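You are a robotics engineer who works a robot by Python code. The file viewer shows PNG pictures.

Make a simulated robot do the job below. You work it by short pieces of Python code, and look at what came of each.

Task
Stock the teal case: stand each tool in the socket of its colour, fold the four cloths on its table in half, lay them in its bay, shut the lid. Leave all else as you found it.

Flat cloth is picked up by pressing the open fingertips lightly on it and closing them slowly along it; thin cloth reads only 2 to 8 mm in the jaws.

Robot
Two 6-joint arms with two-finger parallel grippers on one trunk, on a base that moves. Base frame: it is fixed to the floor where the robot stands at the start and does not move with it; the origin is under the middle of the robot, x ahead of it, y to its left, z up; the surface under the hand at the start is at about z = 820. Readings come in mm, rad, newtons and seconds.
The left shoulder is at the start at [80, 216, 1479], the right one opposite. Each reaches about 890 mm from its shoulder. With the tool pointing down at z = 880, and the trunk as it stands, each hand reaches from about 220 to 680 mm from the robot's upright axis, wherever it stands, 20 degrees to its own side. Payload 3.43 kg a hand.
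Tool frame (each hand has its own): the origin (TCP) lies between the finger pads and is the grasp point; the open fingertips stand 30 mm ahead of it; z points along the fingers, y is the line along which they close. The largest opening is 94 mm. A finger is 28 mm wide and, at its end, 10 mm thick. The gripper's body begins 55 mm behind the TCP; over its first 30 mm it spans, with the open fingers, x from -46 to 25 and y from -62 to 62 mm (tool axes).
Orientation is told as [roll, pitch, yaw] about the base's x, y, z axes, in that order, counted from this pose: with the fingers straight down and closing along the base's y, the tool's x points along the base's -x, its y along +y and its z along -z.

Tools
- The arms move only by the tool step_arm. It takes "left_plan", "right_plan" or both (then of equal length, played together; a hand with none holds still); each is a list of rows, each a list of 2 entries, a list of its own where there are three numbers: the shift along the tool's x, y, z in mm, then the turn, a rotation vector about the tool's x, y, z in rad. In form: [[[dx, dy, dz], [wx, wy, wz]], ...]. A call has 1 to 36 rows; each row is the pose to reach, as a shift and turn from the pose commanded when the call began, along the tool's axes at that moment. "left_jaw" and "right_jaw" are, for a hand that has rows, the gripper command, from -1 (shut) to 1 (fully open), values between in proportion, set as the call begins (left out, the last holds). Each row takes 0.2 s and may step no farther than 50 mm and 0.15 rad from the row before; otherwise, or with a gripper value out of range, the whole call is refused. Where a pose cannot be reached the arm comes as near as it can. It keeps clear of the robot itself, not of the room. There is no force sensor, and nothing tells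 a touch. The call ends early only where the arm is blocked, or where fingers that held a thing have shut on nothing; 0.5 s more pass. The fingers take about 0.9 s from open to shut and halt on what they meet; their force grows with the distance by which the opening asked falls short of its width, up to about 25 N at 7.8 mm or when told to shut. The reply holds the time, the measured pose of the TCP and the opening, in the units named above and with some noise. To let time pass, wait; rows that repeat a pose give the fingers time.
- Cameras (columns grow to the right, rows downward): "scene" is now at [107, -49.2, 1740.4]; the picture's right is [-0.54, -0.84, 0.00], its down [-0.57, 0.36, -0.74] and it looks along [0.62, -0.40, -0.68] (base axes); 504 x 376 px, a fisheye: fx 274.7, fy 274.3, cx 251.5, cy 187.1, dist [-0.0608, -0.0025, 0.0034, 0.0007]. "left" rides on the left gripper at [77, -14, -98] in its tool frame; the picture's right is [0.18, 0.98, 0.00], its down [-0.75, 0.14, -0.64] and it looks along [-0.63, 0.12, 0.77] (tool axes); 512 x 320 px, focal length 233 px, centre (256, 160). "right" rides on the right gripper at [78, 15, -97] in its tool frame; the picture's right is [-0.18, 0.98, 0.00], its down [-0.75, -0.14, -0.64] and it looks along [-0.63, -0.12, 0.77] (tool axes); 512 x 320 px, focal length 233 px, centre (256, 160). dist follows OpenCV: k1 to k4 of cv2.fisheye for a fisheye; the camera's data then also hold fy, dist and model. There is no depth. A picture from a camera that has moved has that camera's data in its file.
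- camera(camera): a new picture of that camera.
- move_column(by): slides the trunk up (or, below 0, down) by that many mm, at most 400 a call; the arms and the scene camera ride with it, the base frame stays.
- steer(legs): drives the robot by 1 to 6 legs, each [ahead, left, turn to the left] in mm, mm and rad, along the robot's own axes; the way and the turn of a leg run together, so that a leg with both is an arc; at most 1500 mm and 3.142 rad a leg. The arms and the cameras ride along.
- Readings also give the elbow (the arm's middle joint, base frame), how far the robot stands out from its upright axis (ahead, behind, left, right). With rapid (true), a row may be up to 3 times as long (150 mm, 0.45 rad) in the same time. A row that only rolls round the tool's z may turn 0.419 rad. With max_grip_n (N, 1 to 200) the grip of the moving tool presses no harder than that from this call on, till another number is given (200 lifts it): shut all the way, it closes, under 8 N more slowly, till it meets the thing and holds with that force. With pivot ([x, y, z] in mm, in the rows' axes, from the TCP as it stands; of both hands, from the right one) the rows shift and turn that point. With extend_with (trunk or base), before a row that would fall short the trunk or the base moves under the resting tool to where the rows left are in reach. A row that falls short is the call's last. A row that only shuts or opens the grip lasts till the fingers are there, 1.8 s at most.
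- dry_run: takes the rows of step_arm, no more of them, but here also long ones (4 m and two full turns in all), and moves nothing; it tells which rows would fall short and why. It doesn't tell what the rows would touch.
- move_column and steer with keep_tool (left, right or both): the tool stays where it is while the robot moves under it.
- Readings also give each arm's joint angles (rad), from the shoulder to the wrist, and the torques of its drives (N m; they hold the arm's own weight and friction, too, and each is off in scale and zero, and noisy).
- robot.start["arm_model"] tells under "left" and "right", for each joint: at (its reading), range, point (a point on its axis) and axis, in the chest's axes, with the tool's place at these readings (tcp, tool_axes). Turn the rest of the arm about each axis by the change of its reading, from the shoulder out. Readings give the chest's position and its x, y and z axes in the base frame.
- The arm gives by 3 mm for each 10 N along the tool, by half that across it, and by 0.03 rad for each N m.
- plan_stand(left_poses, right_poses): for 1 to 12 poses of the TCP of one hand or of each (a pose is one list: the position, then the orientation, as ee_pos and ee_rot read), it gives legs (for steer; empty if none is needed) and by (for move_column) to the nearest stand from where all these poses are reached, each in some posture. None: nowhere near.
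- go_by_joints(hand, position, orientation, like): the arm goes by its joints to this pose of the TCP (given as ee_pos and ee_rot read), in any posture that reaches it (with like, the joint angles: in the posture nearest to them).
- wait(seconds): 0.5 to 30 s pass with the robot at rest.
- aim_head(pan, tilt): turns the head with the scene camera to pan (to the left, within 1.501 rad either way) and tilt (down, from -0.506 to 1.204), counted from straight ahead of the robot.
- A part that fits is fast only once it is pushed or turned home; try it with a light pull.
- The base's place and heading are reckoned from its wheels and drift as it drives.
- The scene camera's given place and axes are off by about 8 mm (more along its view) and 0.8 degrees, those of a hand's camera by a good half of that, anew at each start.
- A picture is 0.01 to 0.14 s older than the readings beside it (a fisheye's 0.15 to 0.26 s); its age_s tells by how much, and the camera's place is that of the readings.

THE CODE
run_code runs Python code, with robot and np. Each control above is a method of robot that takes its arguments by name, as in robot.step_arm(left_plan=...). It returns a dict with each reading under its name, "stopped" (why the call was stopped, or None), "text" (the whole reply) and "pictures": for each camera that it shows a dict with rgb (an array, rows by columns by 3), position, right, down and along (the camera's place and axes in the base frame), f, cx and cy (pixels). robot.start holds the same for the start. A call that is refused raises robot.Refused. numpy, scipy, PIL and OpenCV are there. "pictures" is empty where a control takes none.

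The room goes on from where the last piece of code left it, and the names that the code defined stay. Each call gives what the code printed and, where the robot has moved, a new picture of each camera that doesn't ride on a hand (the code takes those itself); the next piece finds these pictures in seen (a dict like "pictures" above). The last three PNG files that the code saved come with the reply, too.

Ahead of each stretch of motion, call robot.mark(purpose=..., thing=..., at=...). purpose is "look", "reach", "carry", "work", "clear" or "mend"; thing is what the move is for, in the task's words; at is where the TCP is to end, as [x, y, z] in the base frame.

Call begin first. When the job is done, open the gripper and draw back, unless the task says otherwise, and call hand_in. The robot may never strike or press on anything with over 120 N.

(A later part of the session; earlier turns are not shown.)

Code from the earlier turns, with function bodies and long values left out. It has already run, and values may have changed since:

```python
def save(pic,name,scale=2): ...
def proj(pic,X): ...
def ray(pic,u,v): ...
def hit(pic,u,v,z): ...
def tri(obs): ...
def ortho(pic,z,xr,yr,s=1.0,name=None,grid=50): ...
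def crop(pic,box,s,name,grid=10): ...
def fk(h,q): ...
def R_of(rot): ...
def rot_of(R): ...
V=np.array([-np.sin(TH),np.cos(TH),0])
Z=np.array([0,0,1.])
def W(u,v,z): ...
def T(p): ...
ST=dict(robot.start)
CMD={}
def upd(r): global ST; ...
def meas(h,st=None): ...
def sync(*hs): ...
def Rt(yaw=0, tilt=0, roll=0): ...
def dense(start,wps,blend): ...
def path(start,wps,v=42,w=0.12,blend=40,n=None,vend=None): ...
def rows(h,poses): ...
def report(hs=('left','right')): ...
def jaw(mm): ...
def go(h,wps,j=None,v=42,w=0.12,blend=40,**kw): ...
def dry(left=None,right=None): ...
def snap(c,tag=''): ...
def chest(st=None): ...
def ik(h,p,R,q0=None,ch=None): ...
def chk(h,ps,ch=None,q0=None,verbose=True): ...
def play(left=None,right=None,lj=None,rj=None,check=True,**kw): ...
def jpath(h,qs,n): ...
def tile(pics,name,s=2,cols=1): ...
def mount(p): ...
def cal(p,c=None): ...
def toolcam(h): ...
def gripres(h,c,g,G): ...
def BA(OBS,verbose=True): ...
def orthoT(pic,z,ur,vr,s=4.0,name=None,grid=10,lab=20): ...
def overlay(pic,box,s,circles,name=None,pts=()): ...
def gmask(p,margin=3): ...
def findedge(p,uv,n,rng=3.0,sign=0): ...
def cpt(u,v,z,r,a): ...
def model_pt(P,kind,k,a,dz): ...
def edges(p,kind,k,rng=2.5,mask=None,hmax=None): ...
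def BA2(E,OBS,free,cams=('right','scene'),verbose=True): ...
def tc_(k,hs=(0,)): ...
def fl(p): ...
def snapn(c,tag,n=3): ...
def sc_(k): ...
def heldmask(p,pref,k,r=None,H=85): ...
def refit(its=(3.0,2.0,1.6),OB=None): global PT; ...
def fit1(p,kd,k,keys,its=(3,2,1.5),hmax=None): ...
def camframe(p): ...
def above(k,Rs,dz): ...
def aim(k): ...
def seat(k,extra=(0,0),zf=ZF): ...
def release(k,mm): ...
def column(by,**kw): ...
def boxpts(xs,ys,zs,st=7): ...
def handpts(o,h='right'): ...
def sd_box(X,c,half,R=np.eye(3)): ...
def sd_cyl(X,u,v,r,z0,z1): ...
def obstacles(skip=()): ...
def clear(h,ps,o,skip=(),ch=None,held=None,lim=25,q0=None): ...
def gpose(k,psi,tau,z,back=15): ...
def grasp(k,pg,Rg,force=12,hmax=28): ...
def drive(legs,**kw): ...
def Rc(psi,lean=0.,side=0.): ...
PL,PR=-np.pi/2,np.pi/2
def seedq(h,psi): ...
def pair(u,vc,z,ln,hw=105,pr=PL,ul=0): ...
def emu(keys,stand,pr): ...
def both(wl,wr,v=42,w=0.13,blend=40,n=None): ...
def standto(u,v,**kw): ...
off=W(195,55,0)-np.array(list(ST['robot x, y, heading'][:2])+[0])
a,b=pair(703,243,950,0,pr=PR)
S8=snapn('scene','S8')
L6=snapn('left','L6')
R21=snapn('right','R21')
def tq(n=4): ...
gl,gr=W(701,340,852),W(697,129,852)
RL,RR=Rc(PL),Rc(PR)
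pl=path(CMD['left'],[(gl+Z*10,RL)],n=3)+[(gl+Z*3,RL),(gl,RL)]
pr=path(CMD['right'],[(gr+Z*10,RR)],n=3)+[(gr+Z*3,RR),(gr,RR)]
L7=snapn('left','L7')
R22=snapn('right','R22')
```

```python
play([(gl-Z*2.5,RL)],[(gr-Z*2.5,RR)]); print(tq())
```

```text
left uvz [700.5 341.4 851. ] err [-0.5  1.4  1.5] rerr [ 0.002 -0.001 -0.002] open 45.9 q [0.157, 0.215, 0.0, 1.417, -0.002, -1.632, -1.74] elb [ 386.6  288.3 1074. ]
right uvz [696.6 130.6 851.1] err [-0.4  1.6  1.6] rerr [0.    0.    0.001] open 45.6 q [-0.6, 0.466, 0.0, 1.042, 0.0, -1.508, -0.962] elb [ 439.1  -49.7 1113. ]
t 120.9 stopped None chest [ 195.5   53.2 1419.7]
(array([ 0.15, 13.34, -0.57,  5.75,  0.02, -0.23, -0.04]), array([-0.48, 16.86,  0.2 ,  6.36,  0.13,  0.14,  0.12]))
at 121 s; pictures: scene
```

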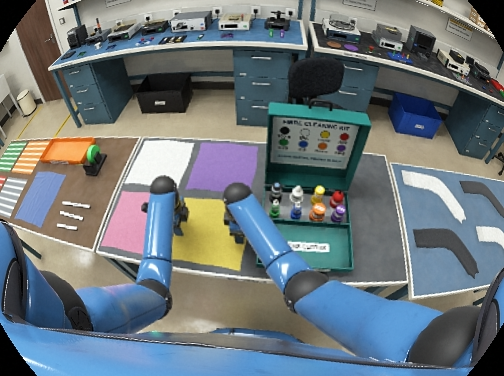

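```python
robot.mark(purpose="work",thing="yellow cloth",at=fl(gl))
play([CMD['left']],[CMD['right']],lj=0,rj=0,max_grip_n=7.5); print(tq())
L8=snapn('left','L8'); R23=snapn('right','R23'); tile([L8,R23],'b.png')
crop(snap('scene','s'),(120,150,360,300),5,'a.png',0)
```

```text
left uvz [701.6 341.6 851. ] err [0.6 1.6 1.5] rerr [-0.004 -0.004  0.003] open 2.2 q [0.159, 0.215, 0.0, 1.417, 0.003, -1.628, -1.737] elb [ 386.3  289.2 1074. ]
right uvz [696.7 131.4 851.2] err [-0.3  2.4  1.7] rerr [-0.002  0.001 -0.001] open 2.4 q [-0.602, 0.468, 0.0, 1.04, -0.002, -1.51, -0.958] elb [ 438.7  -48.8 1113. ]
t 125.3 stopped None chest [ 196.    53.2 1419.5]
(array([-0.4 , 11.89, -0.05,  5.67, -0.21, -0.27, -0.11]), array([-0.84, 14.95,  0.04,  5.38,  0.34, -0.33,  0.07]))
at 125 s; pictures: scene, b.png, a.png
```

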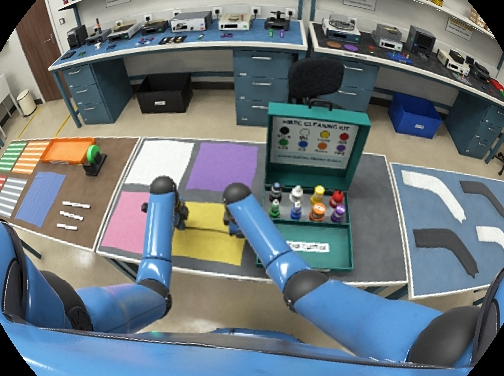

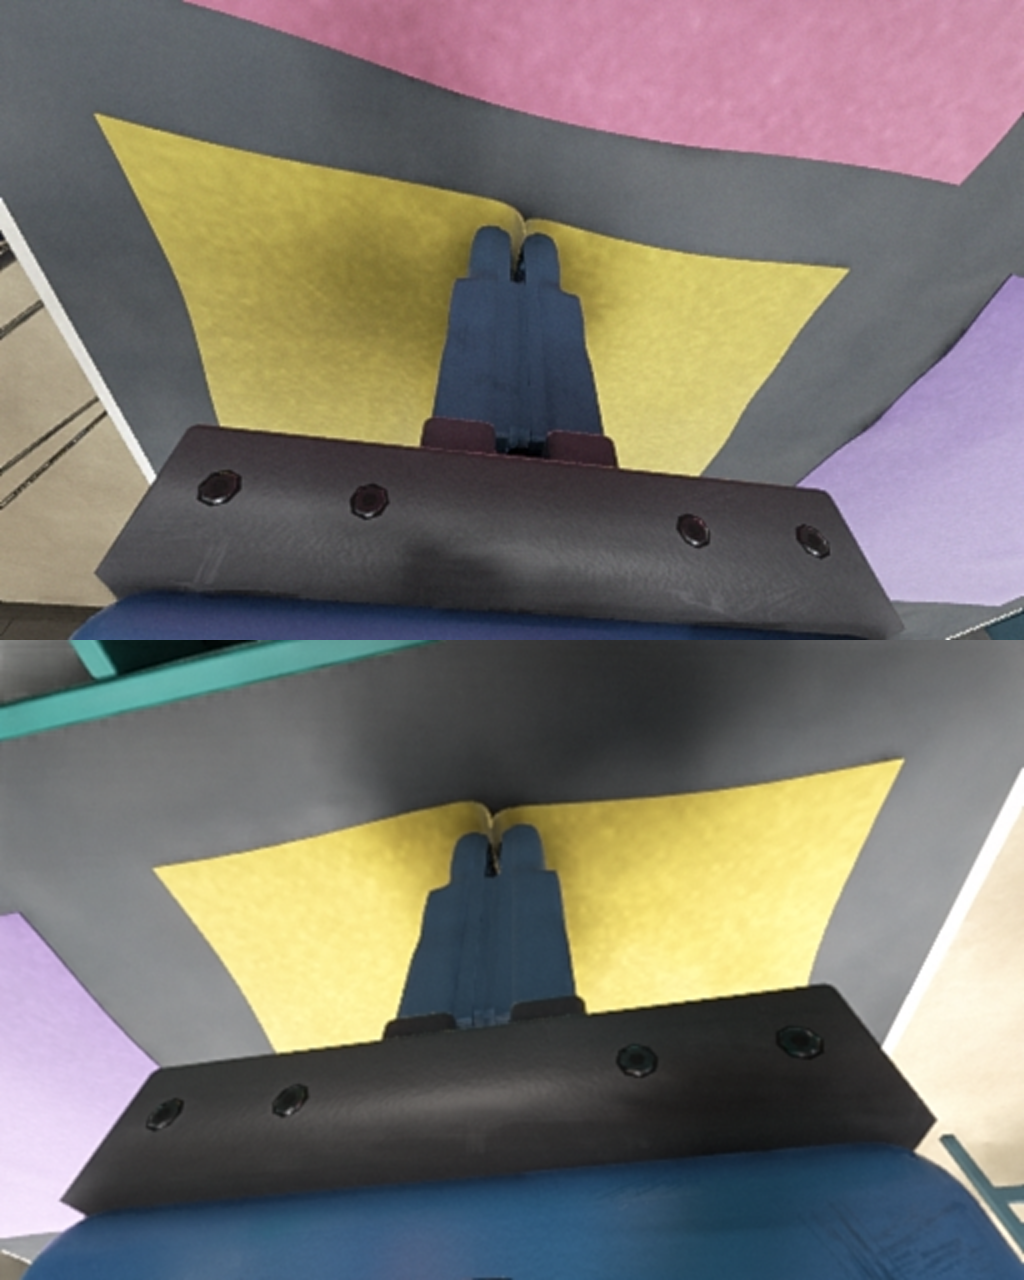

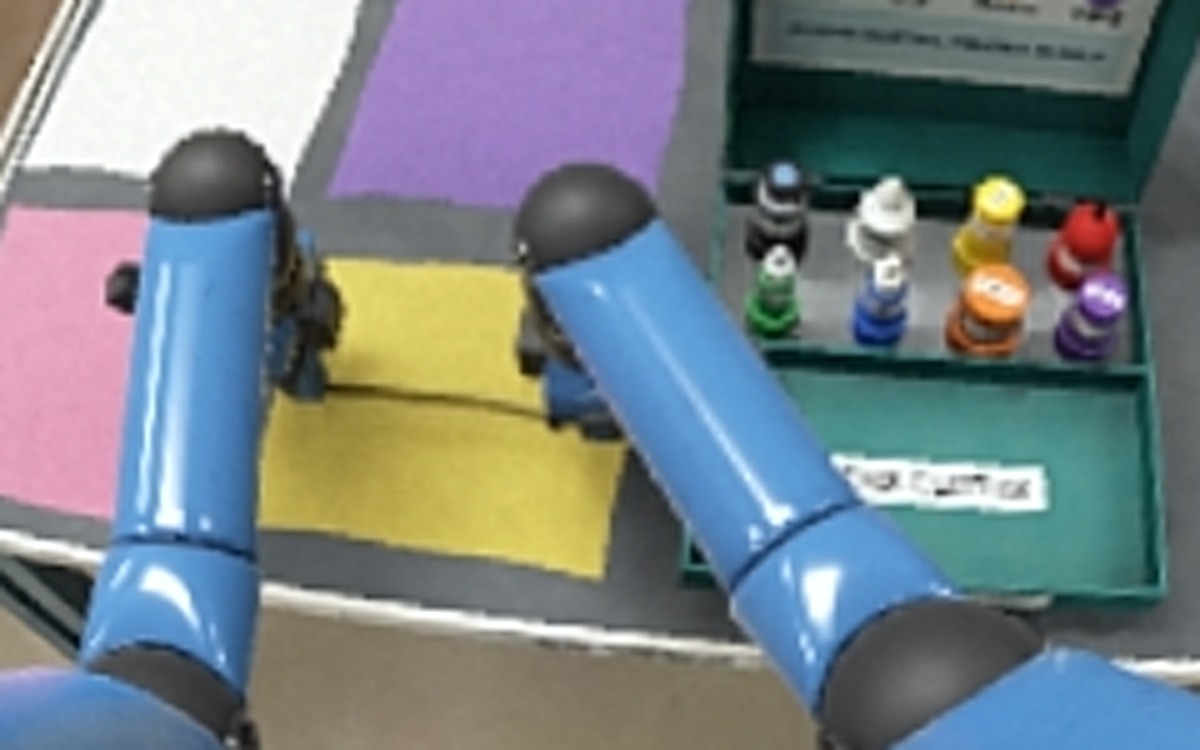

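```python
def tipose(u,v,z,psi,ln):
    R=Rc(psi,ln); return W(u,v,z)-30*R[:,2],R
def tpair(u,vc,z,ln,hw,ul=0,pr=PR): return tipose(u+ul,vc+hw,z,PL,ln),tipose(u-ul,vc-hw,z,pr,ln)
def move2(keys,hw,v=35,w=0.1,blend=30,pr=PR,n=None):
    ks=[tpair(*k[:4],hw,k[4] if len(k)>4 else 0,pr) for k in keys]
    return both([k[0] for k in ks],[k[1] for k in ks],v=v,w=w,blend=blend,n=n)
hw=105.5
pl,pr=move2([(699,234.5,900,0.0,2),(699,234.5,985,0.22,0)],hw,v=30)
print(len(pl),dry(pl,pr))
robot.mark(purpose="work",thing="yellow cloth",at=fl(pl[-1][0]))
play(pl,pr,max_grip_n=15)
L9=snap('left','L9'); R24=snap('right','R24'); tile([L9,R24],'b.png')
crop(snap('scene','s'),(120,130,360,300),5,'a.png',0)
```

```text
7 every row is in reach
left uvz [ 692.1  341.9 1013.8] err [-0.3  1.9 -0.5] rerr [0.001 0.002 0.001] open 2.2 q [0.182, 0.164, 0.0, 1.998, 0.045, -1.946, -1.738] elb [ 368.6  288.  1068. ]
right uvz [ 693.1  131.5 1014.8] err [0.7 2.5 0.5] rerr [-0.004  0.004 -0.001] open 2.2 q [-0.661, 0.398, 0.0, 1.658, -0.147, -1.883, -0.956] elb [ 414.8  -53.4 1100. ]
t 127.9 stopped None chest [ 196.6   53.6 1419.5]
at 128 s; pictures: scene, b.png, a.png
```

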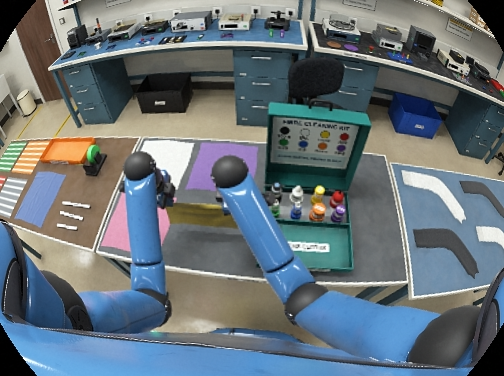

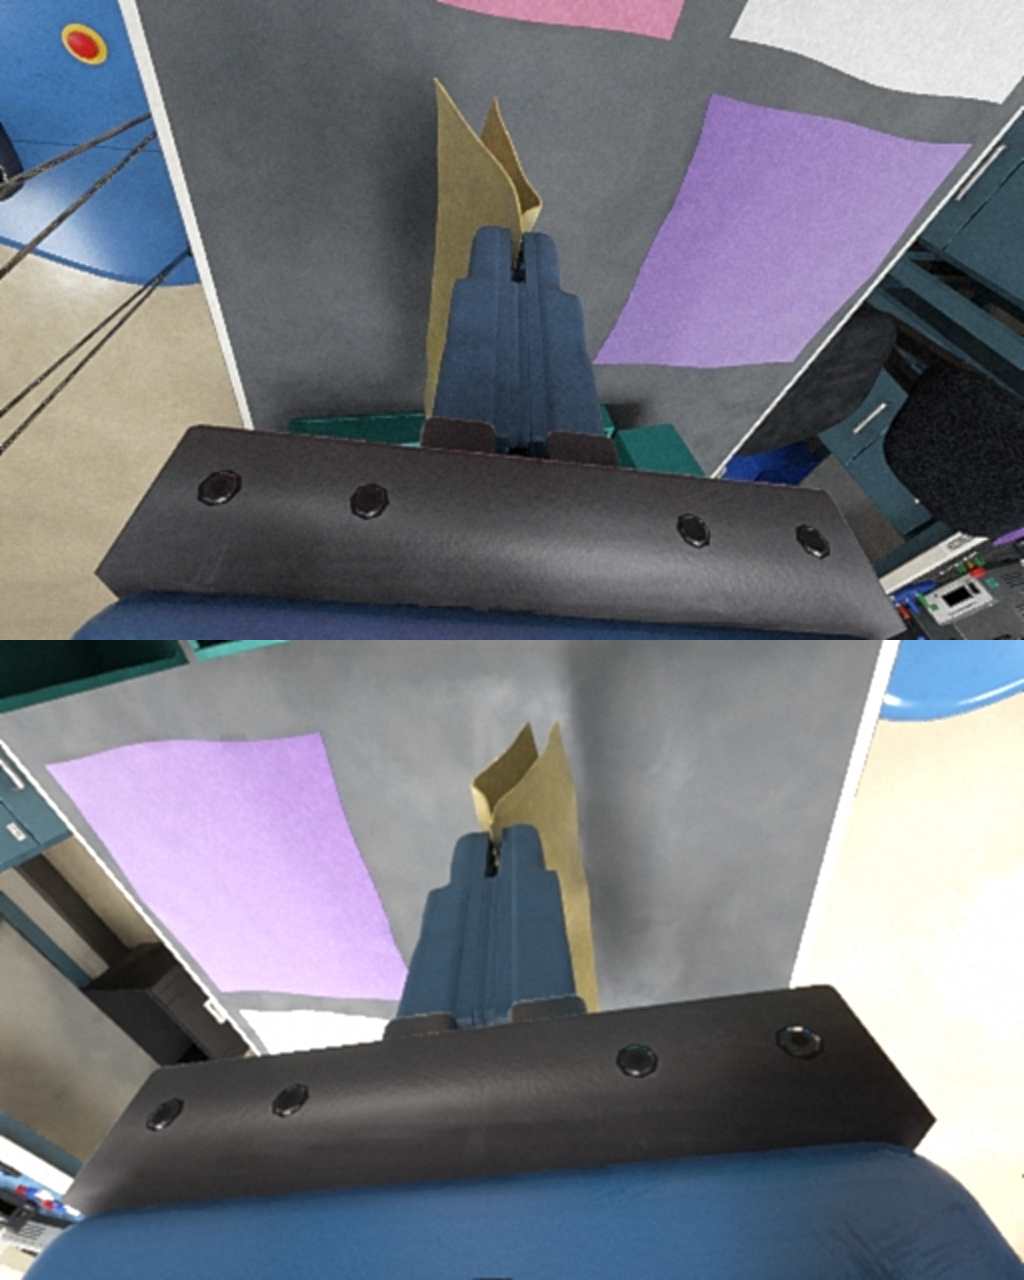

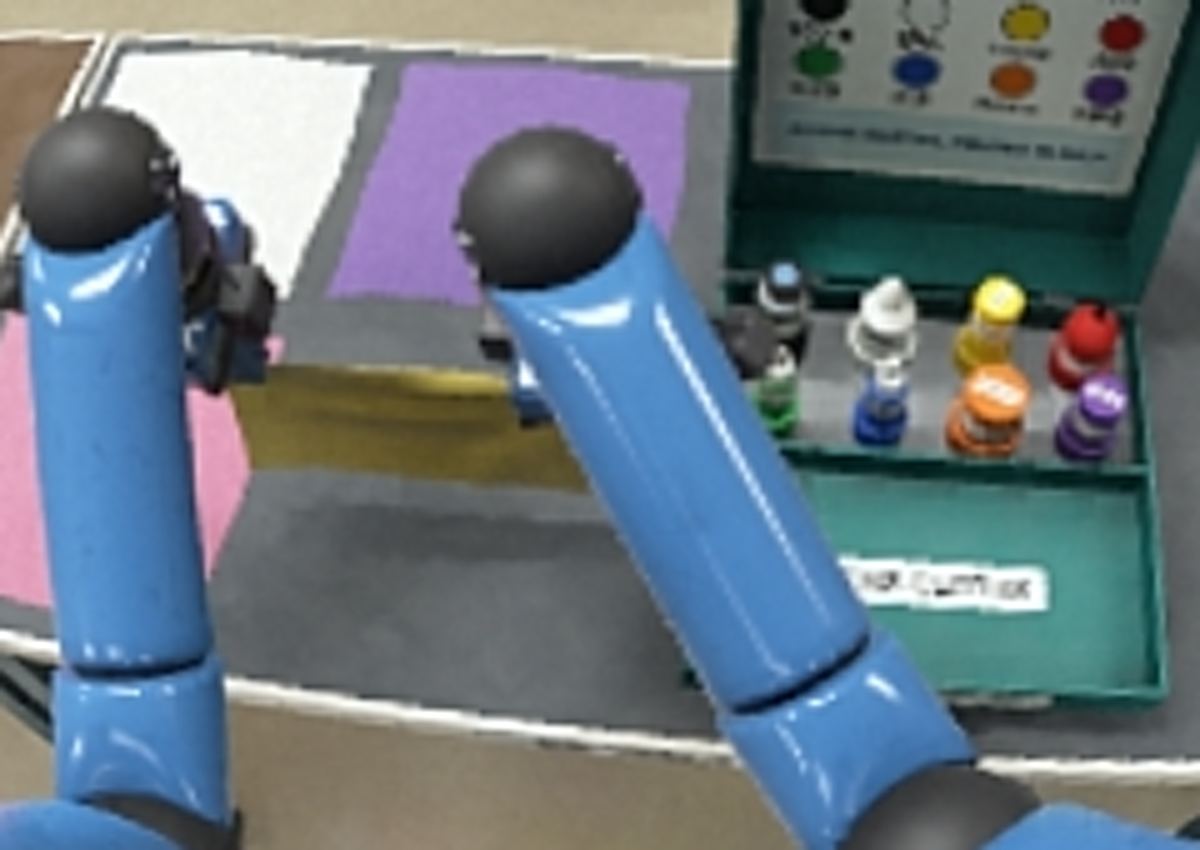

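```python
def hitv(p,u_,v_,v0):
    pc=cal(p); d=ray(pc,u_,v_); c=pc['position']; return c+d*(v0-c@V)/(d@V)
for v0 in (360,364,368): print('L near/far',v0,T(hitv(L9,218,38,v0)),T(hitv(L9,247.5,48.5,v0)))
for v0 in (112,116,120): print('R near/far',v0,T(hitv(R24,277.7,41.5,v0)),T(hitv(R24,264,41.5,v0)))
S9=snap('scene','S9')
for uv in [(175,223.5),(200,225),(230,227.5)]:
    pc=cal(S9); d=ray(pc,*uv); c=pc['position']; print([T(c+d*(z-c[2])/d[2]) for z in (875,885)])
tile([orthoT(S9,z,(560,800),(-270,100),2.2,None,10,50) for z in (861,833)],'a.png',1,2)
```

```text
L near/far 360 [686.5 360.  847.9] [712.2 360.  870.5]
L near/far 364 [684.6 364.  864.4] [708.7 364.  885.5]
L near/far 368 [682.7 368.  880.9] [705.1 368.  900.6]
R near/far 112 [691.3 112.  909.7] [703.5 112.  903.7]
R near/far 116 [694.2 116.  893.3] [707.5 116.  886.8]
R near/far 120 [697.1 120.  876.9] [711.4 120.  869.9]
[array([687. , 352.2, 875. ]), array([682.1, 348.4, 885. ])]
[array([691.8, 265.6, 875. ]), array([686.9, 262.9, 885. ])]
[array([693.6, 166.1, 875. ]), array([688.6, 164.7, 885. ])]
at 128 s; pictures: a.png
```

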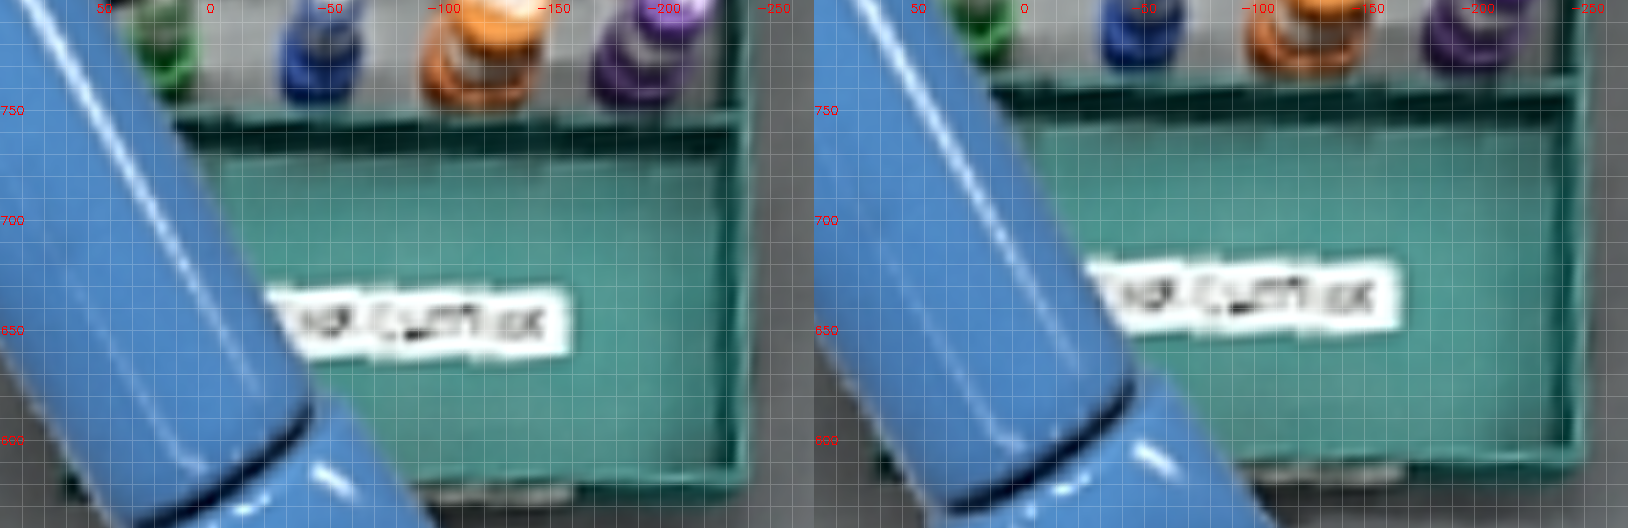

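```python
pl,pr=move2([(705,150,992,0.25),(722,-89.5,985,0.28)],hw,v=36)
clear('right',pr[::2],4); clear('left',pl[::2],4)
robot.mark(purpose="carry",thing="yellow cloth",at=fl(pl[-1][0]))
play(pl,pr)
L10=snapn('left','L10'); R25=snapn('right','R25'); tile([L10,R25],'b.png')
tile([orthoT(p,861,(540,900),(-280,100),2.1,None,10,50) for p in (L10,R25)],'a.png',1,2)
```

```text
ikerr 0.0 q [-0.63  0.15  1.71 -0.14 -1.91 -1.65] [ 0.1   0.36  2.    0.03 -1.87 -0.99] {}
ikerr 0.0 q [-0.59  0.15  1.7  -0.16 -1.94 -1.69] [ 0.13  0.36  2.03  0.03 -1.82 -1.04] {}
left uvz [ 713.2   17.6 1013.5] err [-0.5  1.6 -0.3] rerr [0.002 0.    0.001] open 2.2 q [-0.592, 0.356, 0.0, 1.71, -0.159, -1.827, -1.045] elb [ 408.4  181.2 1093. ]
right uvz [ 714.2 -192.9 1014.2] err [0.5 2.1 0.4] rerr [0.    0.001 0.004] open 2.2 q [0.091, 0.162, 0.0, 1.991, 0.024, -1.873, -1.646] elb [ 372.7 -169.4 1068. ]
t 131.6 stopped None chest [ 196.5   53.  1419.5]
at 132 s; pictures: scene, b.png, a.png
```

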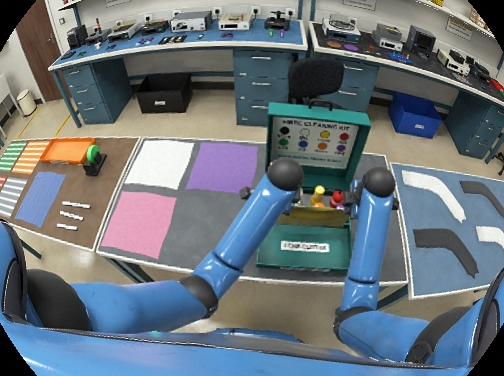

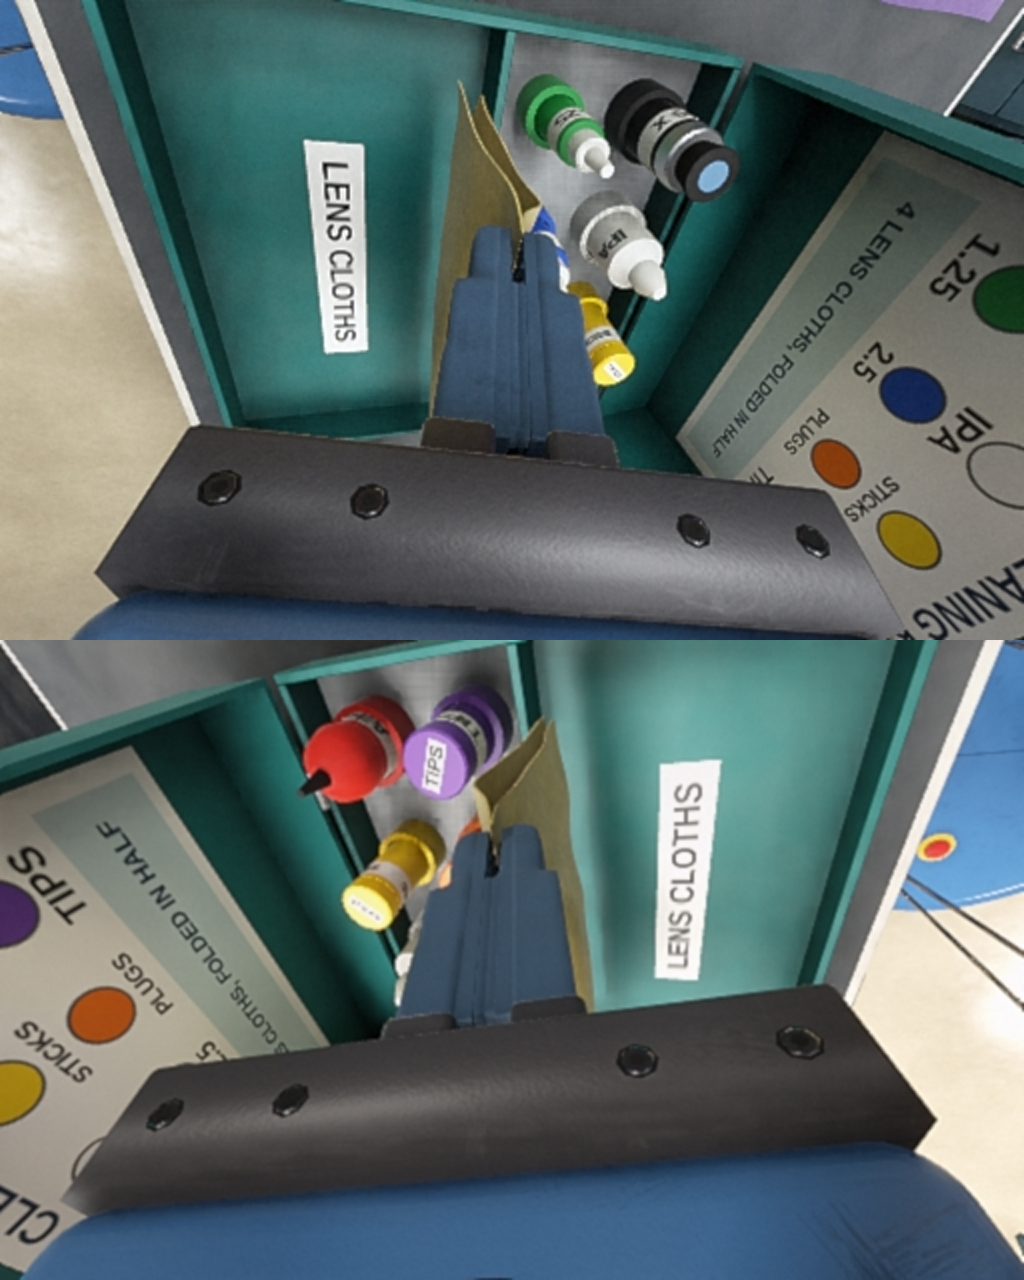

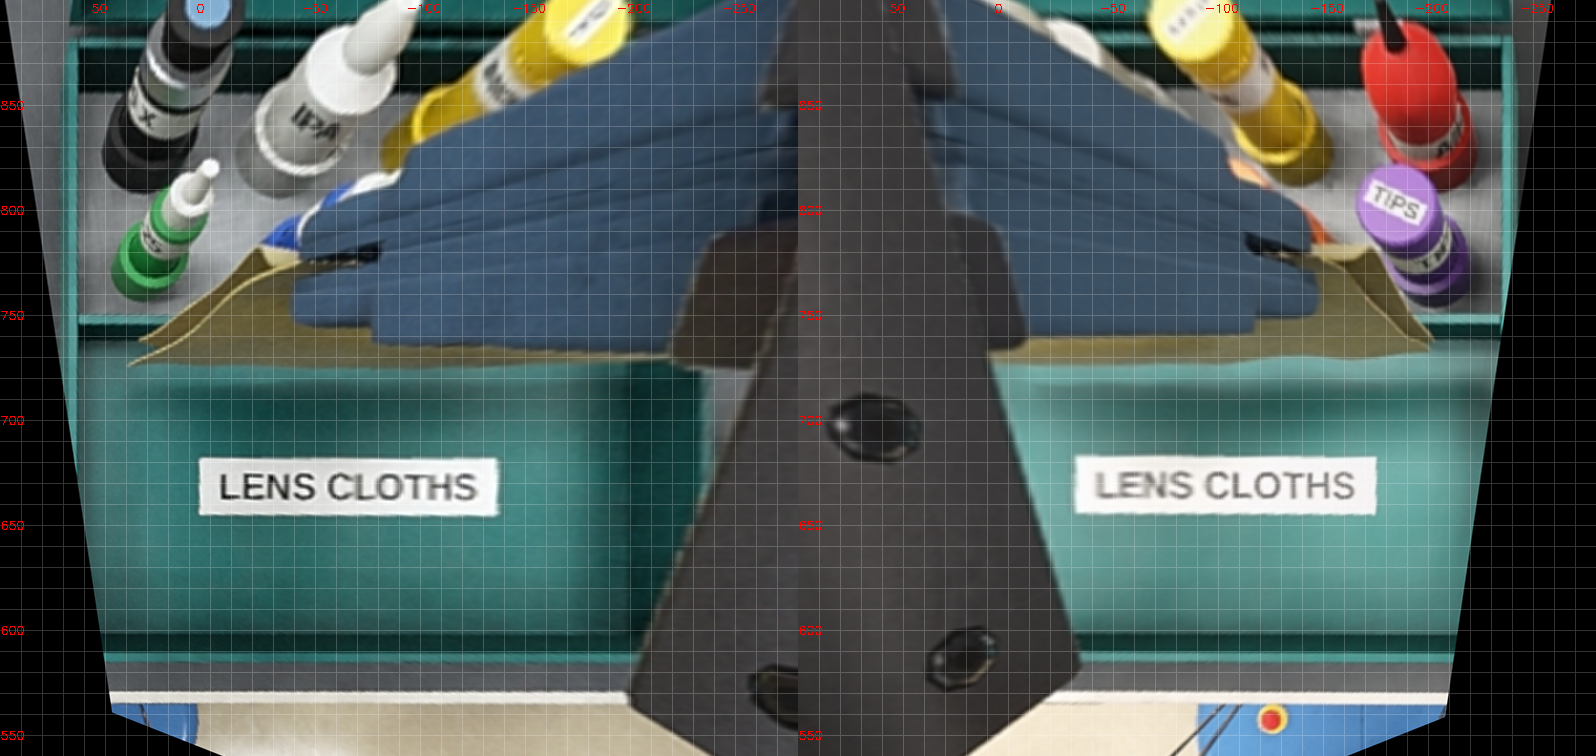

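```python
def laykeys(vc,dz=0,du=0):
    return [(738+du,vc,950+dz,0.3),(734+du,vc,930+dz,0.32),(712+du,vc,910+dz,0.4),(678+du,vc,884+dz,0.55),(637+du,vc,858+dz*0.6,0.7)]
pl,pr=move2(laykeys(-90),hw,v=18,w=0.07,blend=10)
clear('right',pr[::2],4); clear('left',pl[::2],4); print(len(pl))
robot.mark(purpose="carry",thing="yellow cloth",at=fl(pl[-1][0]))
play(pl,pr)
L11=snapn('left','L11',2); R26=snapn('right','R26',2); tile([L11,R26],'b.png')
crop(snap('scene','s'),(220,160,400,300),6,'a.png',0)
```

```text
ikerr 0.0 q [ 0.1  -0.38  1.87  0.03 -1.84 -1.76] [ 0.16  0.16  1.99  0.12 -0.94 -1.65] {'fing-tray': (1, 5)}
ikerr 0.0 q [-0.86 -0.05  1.59 -0.53 -1.79 -1.04] [-0.58  0.36  1.71 -0.16 -1.22 -0.64] {'fing-tray': (1, 5)}
12
left uvz [617.5  16.7 880.5] err [-0.2  1.2 -0.4] rerr [-0.005 -0.001 -0.002] open 2.2 q [-0.885, -0.077, 0.0, 1.705, -0.56, -1.19, -0.602] elb [ 280.   262.4 1056. ]
right uvz [ 618.  -193.2  881.7] err [0.3 2.3 0.8] rerr [-0.002  0.005 -0.004] open 2.2 q [0.155, -0.401, 0.0, 1.986, 0.113, -0.897, -1.754] elb [ 171.6 -145.2 1072. ]
t 134.7 stopped None chest [ 196.4   53.4 1419.5]
at 135 s; pictures: scene, b.png, a.png
```

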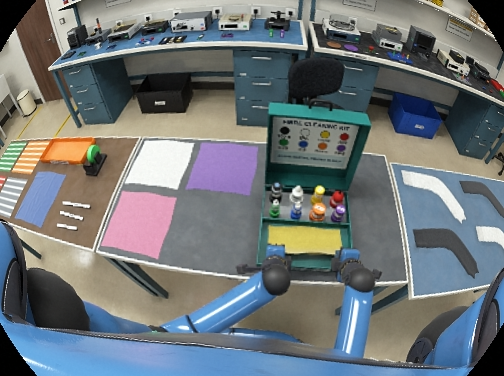

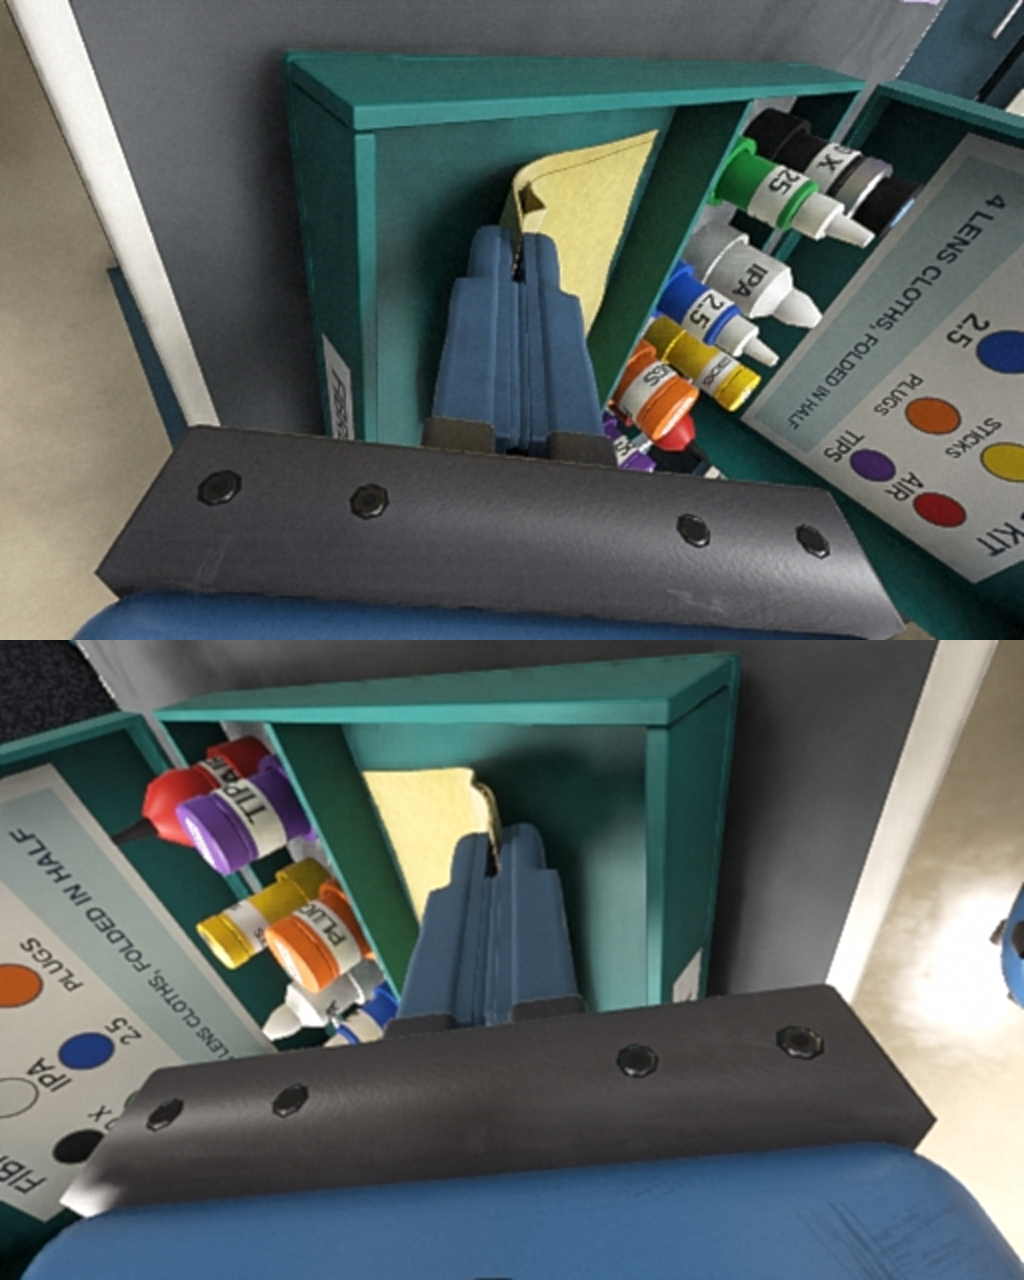

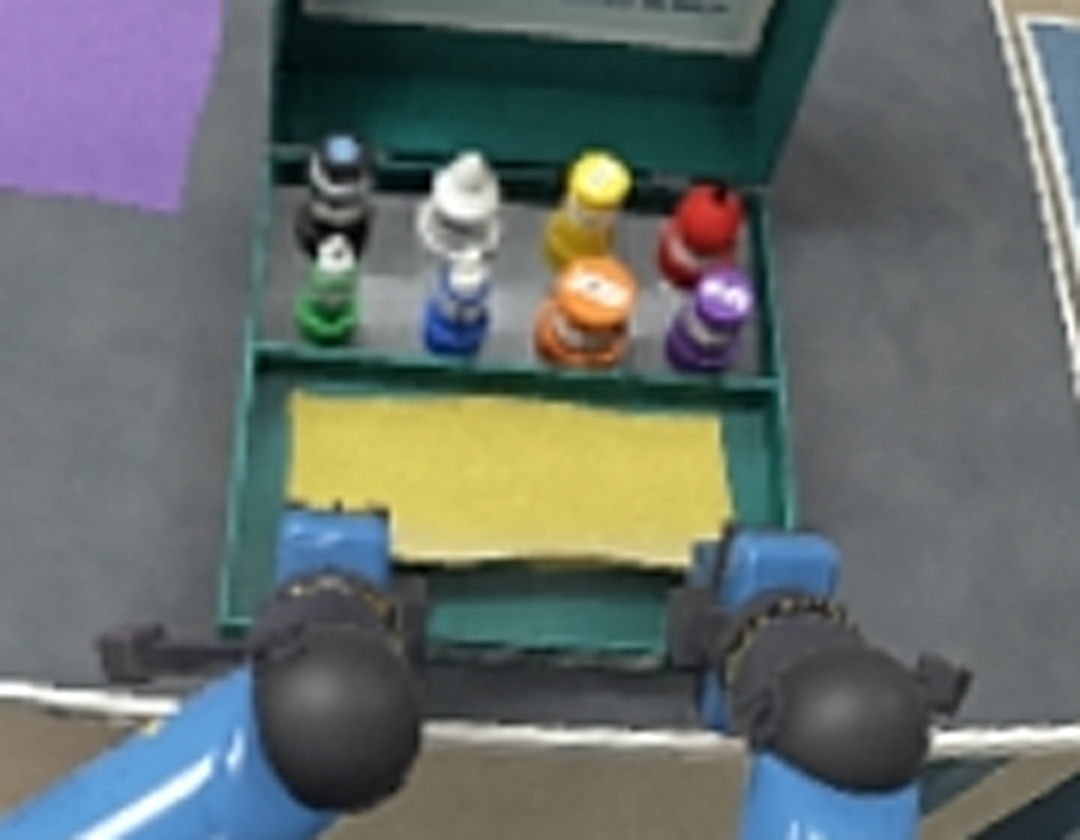

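```python
def letgo(name,mm=18):
    pl=[(CMD['left'][0]-d*CMD['left'][1][:,2],CMD['left'][1]) for d in (8,22,40,55)]
    pr=[(CMD['right'][0]-d*CMD['right'][1][:,2],CMD['right'][1]) for d in (8,22,40,55)]
    t=dry(pl,pr); print(t[:300])
    if 'fall short' in t: raise RuntimeError(t)
    robot.mark(purpose="clear",thing=name,at=fl(pl[-1][0]))
    play([CMD['left']],[CMD['right']],lj=mm,rj=mm,quiet=True)
    play(pl,pr)
letgo('yellow cloth')
L12=snapn('left','L12',2); R27=snapn('right','R27',2); tile([L12,R27],'b.png')
S10=snapn('scene','S10'); crop(S10,(220,160,400,300),6,'a.png',0)
orthoT(S10,822,(520,1170),(-280,720),1.5,'c.png',50,50)
```

```text
every row is in reach
left uvz [581.4  17.4 922.1] err [-0.9  1.9 -0.9] rerr [-0.003 -0.001 -0.002] open 18.1 q [-0.972, -0.136, 0.0, 1.895, -0.572, -1.347, -0.599] elb [ 267.  280. 1056.]
right uvz [ 582.5 -193.1  924.3] err [0.3 2.4 1.3] rerr [-0.004 -0.001  0.003] open 18.1 q [0.19, -0.51, 0.0, 2.183, 0.14, -0.984, -1.791] elb [ 135.8 -135.1 1085. ]
t 136.8 stopped None chest [ 195.9   53.6 1419.5]
at 137 s; pictures: scene, b.png, a.png, c.png
```

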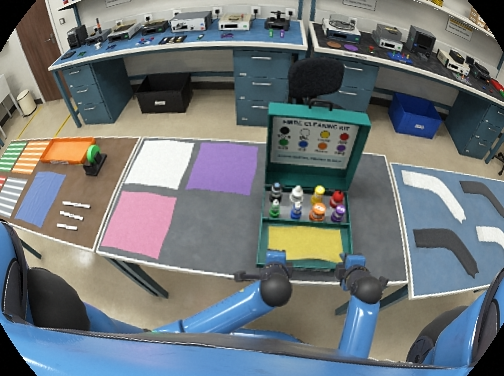

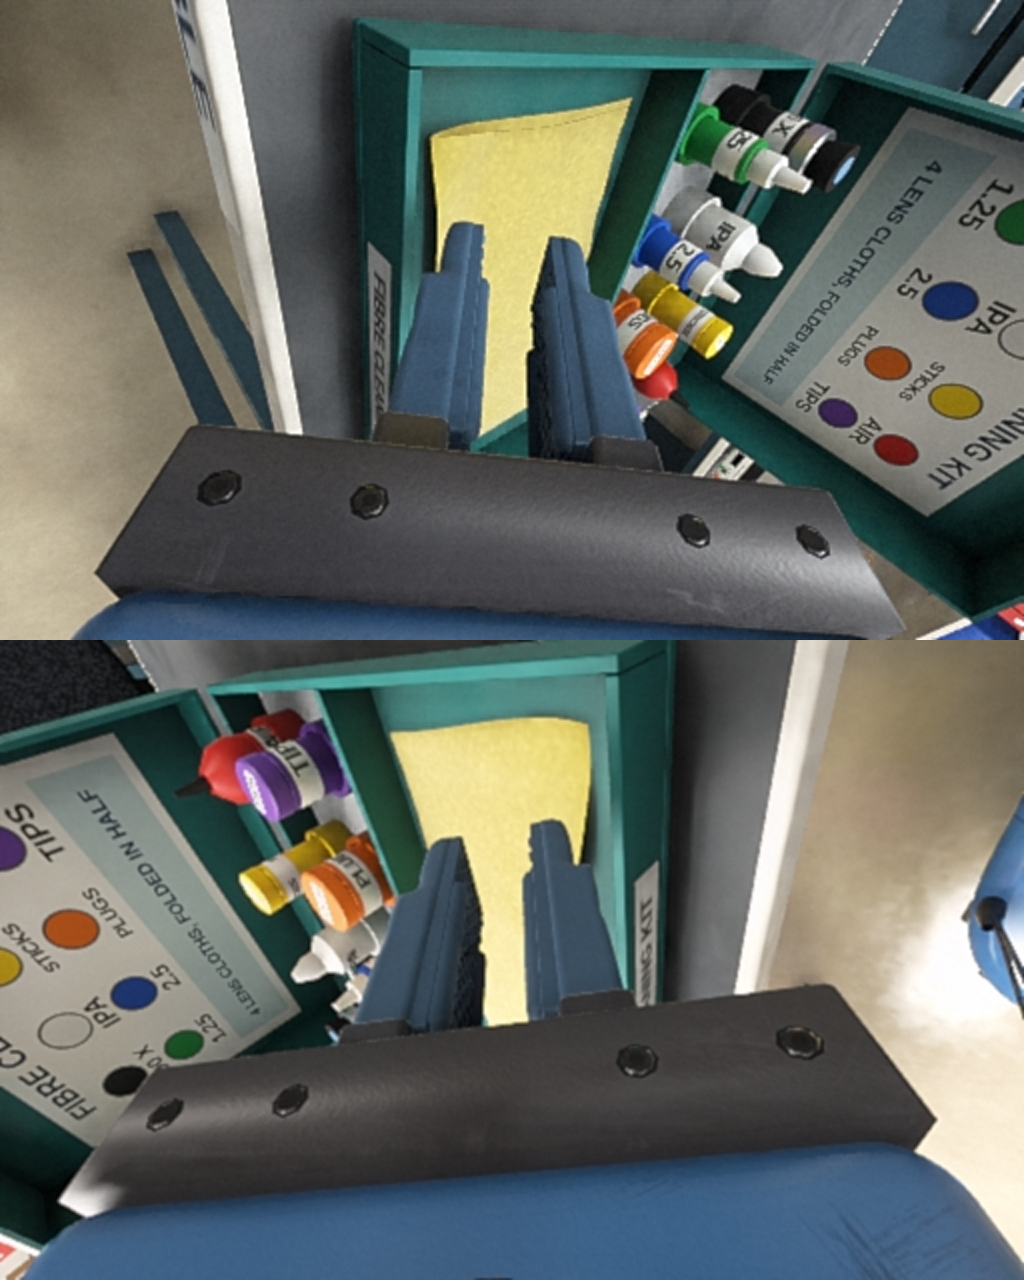

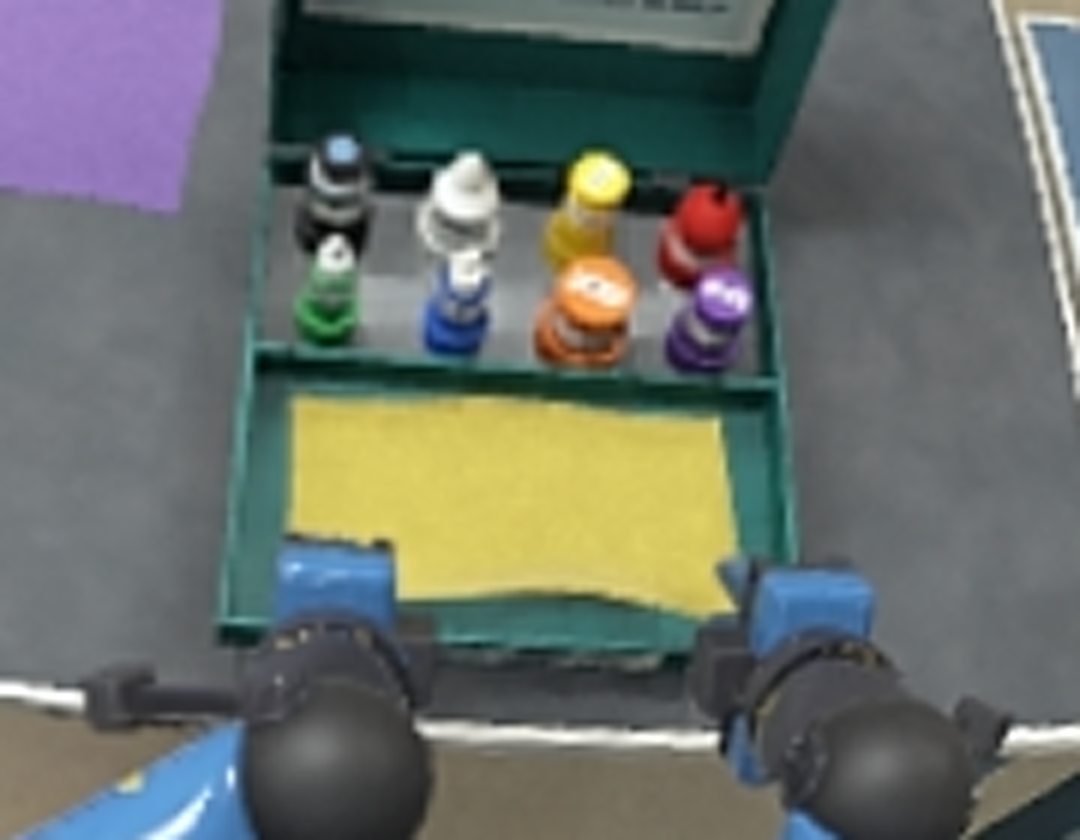

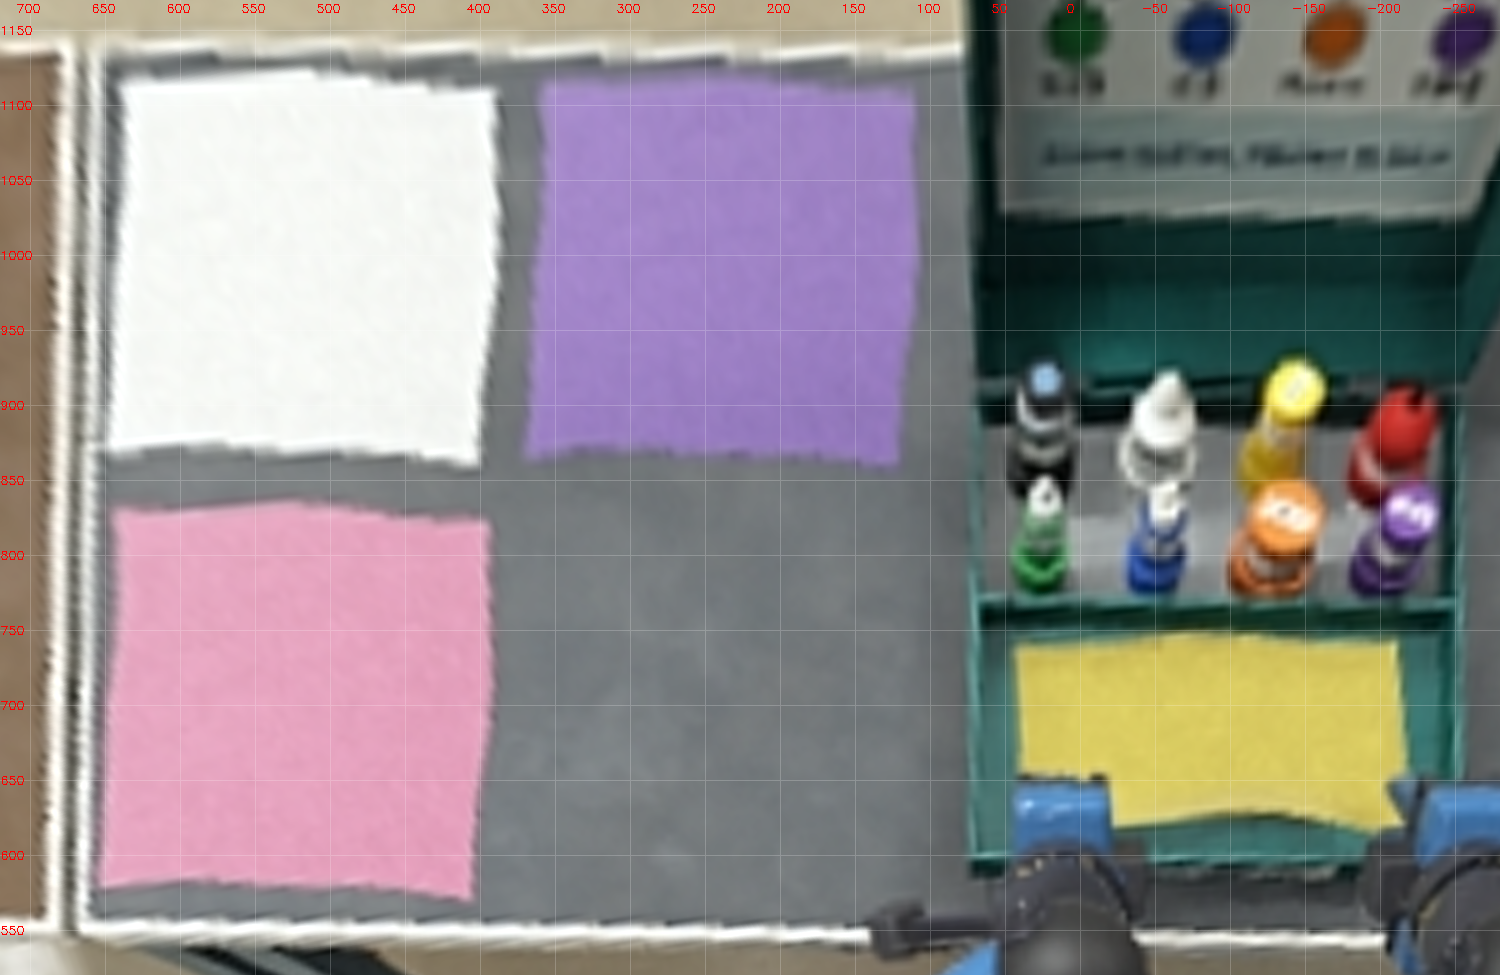

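```python
def resync(h,d): CMD[h]=(CMD[h][0]+W(*d),CMD[h][1])
resync('left',(0,1.5,0)); resync('right',(0,2.2,0.4))
Rd=Rt(0,0.35)
def dragpose(u,v,z): # lowest fingertip corner at u,v,z
    return W(u,v,z)-Rd@np.array([14.,0,30]),Rd
wl=[(W(625,150,955),Rc(PL*0.7,0.5)),(W(800,243,925),Rt(-0.1,0.35)),dragpose(884,243,842)]
pl=path(CMD['left'],wl,w=0.14,blend=45)+[dragpose(884,243,826),dragpose(884,243,819.5)]
clear('left',pl[:-1],94); print(len(pl),dry(pl))
robot.mark(purpose="reach",thing="purple cloth",at=fl(pl[-1][0]))
play(left=pl,lj=94); print(tq()[0])
L13=snapn('left','L13',2); save(L13,'b.png')
```

```text
ikerr 0.0 q [-0.91 -0.19  0.79 -0.52 -1.49 -0.68] [-0.06  0.61  2.09  0.01 -1.05  0.06] {'fing-table': (5, 15)}
17 every row is in reach
left uvz [887.1 243.3 853.6] err [0.2 0.3 1.1] rerr [-0.003 -0.002 -0.002] open 93.7 q [-0.056, 0.614, 0.0, 0.757, -0.017, -1.019, 0.052] elb [ 513.   258.6 1145. ]
t 140.7 stopped None chest [ 195.4   53.2 1419.6]
[-0.9  17.47  0.08  6.91  0.14  0.16 -0.16]
at 141 s; pictures: scene, b.png
```

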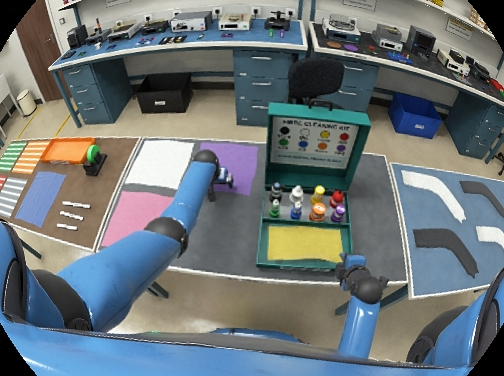

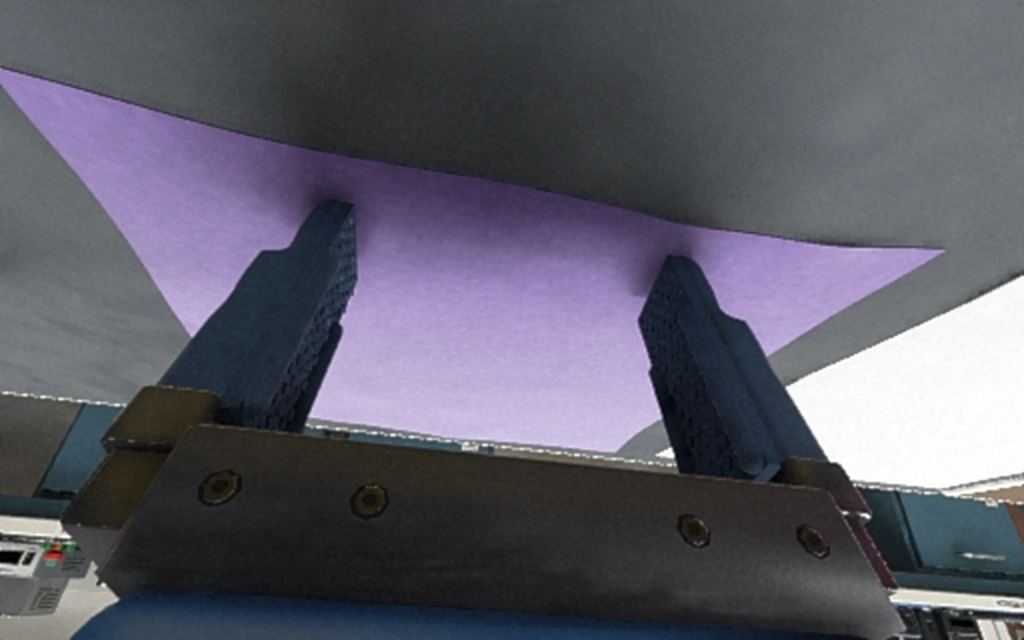

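```python
pl=path(CMD['left'],[dragpose(614,243,819.2)],v=28)
robot.mark(purpose="work",thing="purple cloth",at=fl(pl[-1][0]))
play(left=pl); print(tq()[0])
L14=snapn('left','L14',2); save(L14,'b.png')
S11=snapn('scene','S11'); orthoT(S11,822,(520,1170),(-280,720),1.5,'c.png',50,50)
```

```text
left uvz [619.  242.7 853.8] err [ 2.1 -0.3  1.6] rerr [-0.006 -0.01  -0.004] open 93.7 q [-0.105, -0.227, 0.0, 1.874, -0.033, -1.288, 0.098] elb [ 228.6  274.2 1058. ]
t 143.3 stopped None chest [ 196.    53.3 1419.5]
[-0.7   3.35 -0.37  5.97  0.33 -0.72  0.05]
at 143 s; pictures: scene, b.png, c.png
```

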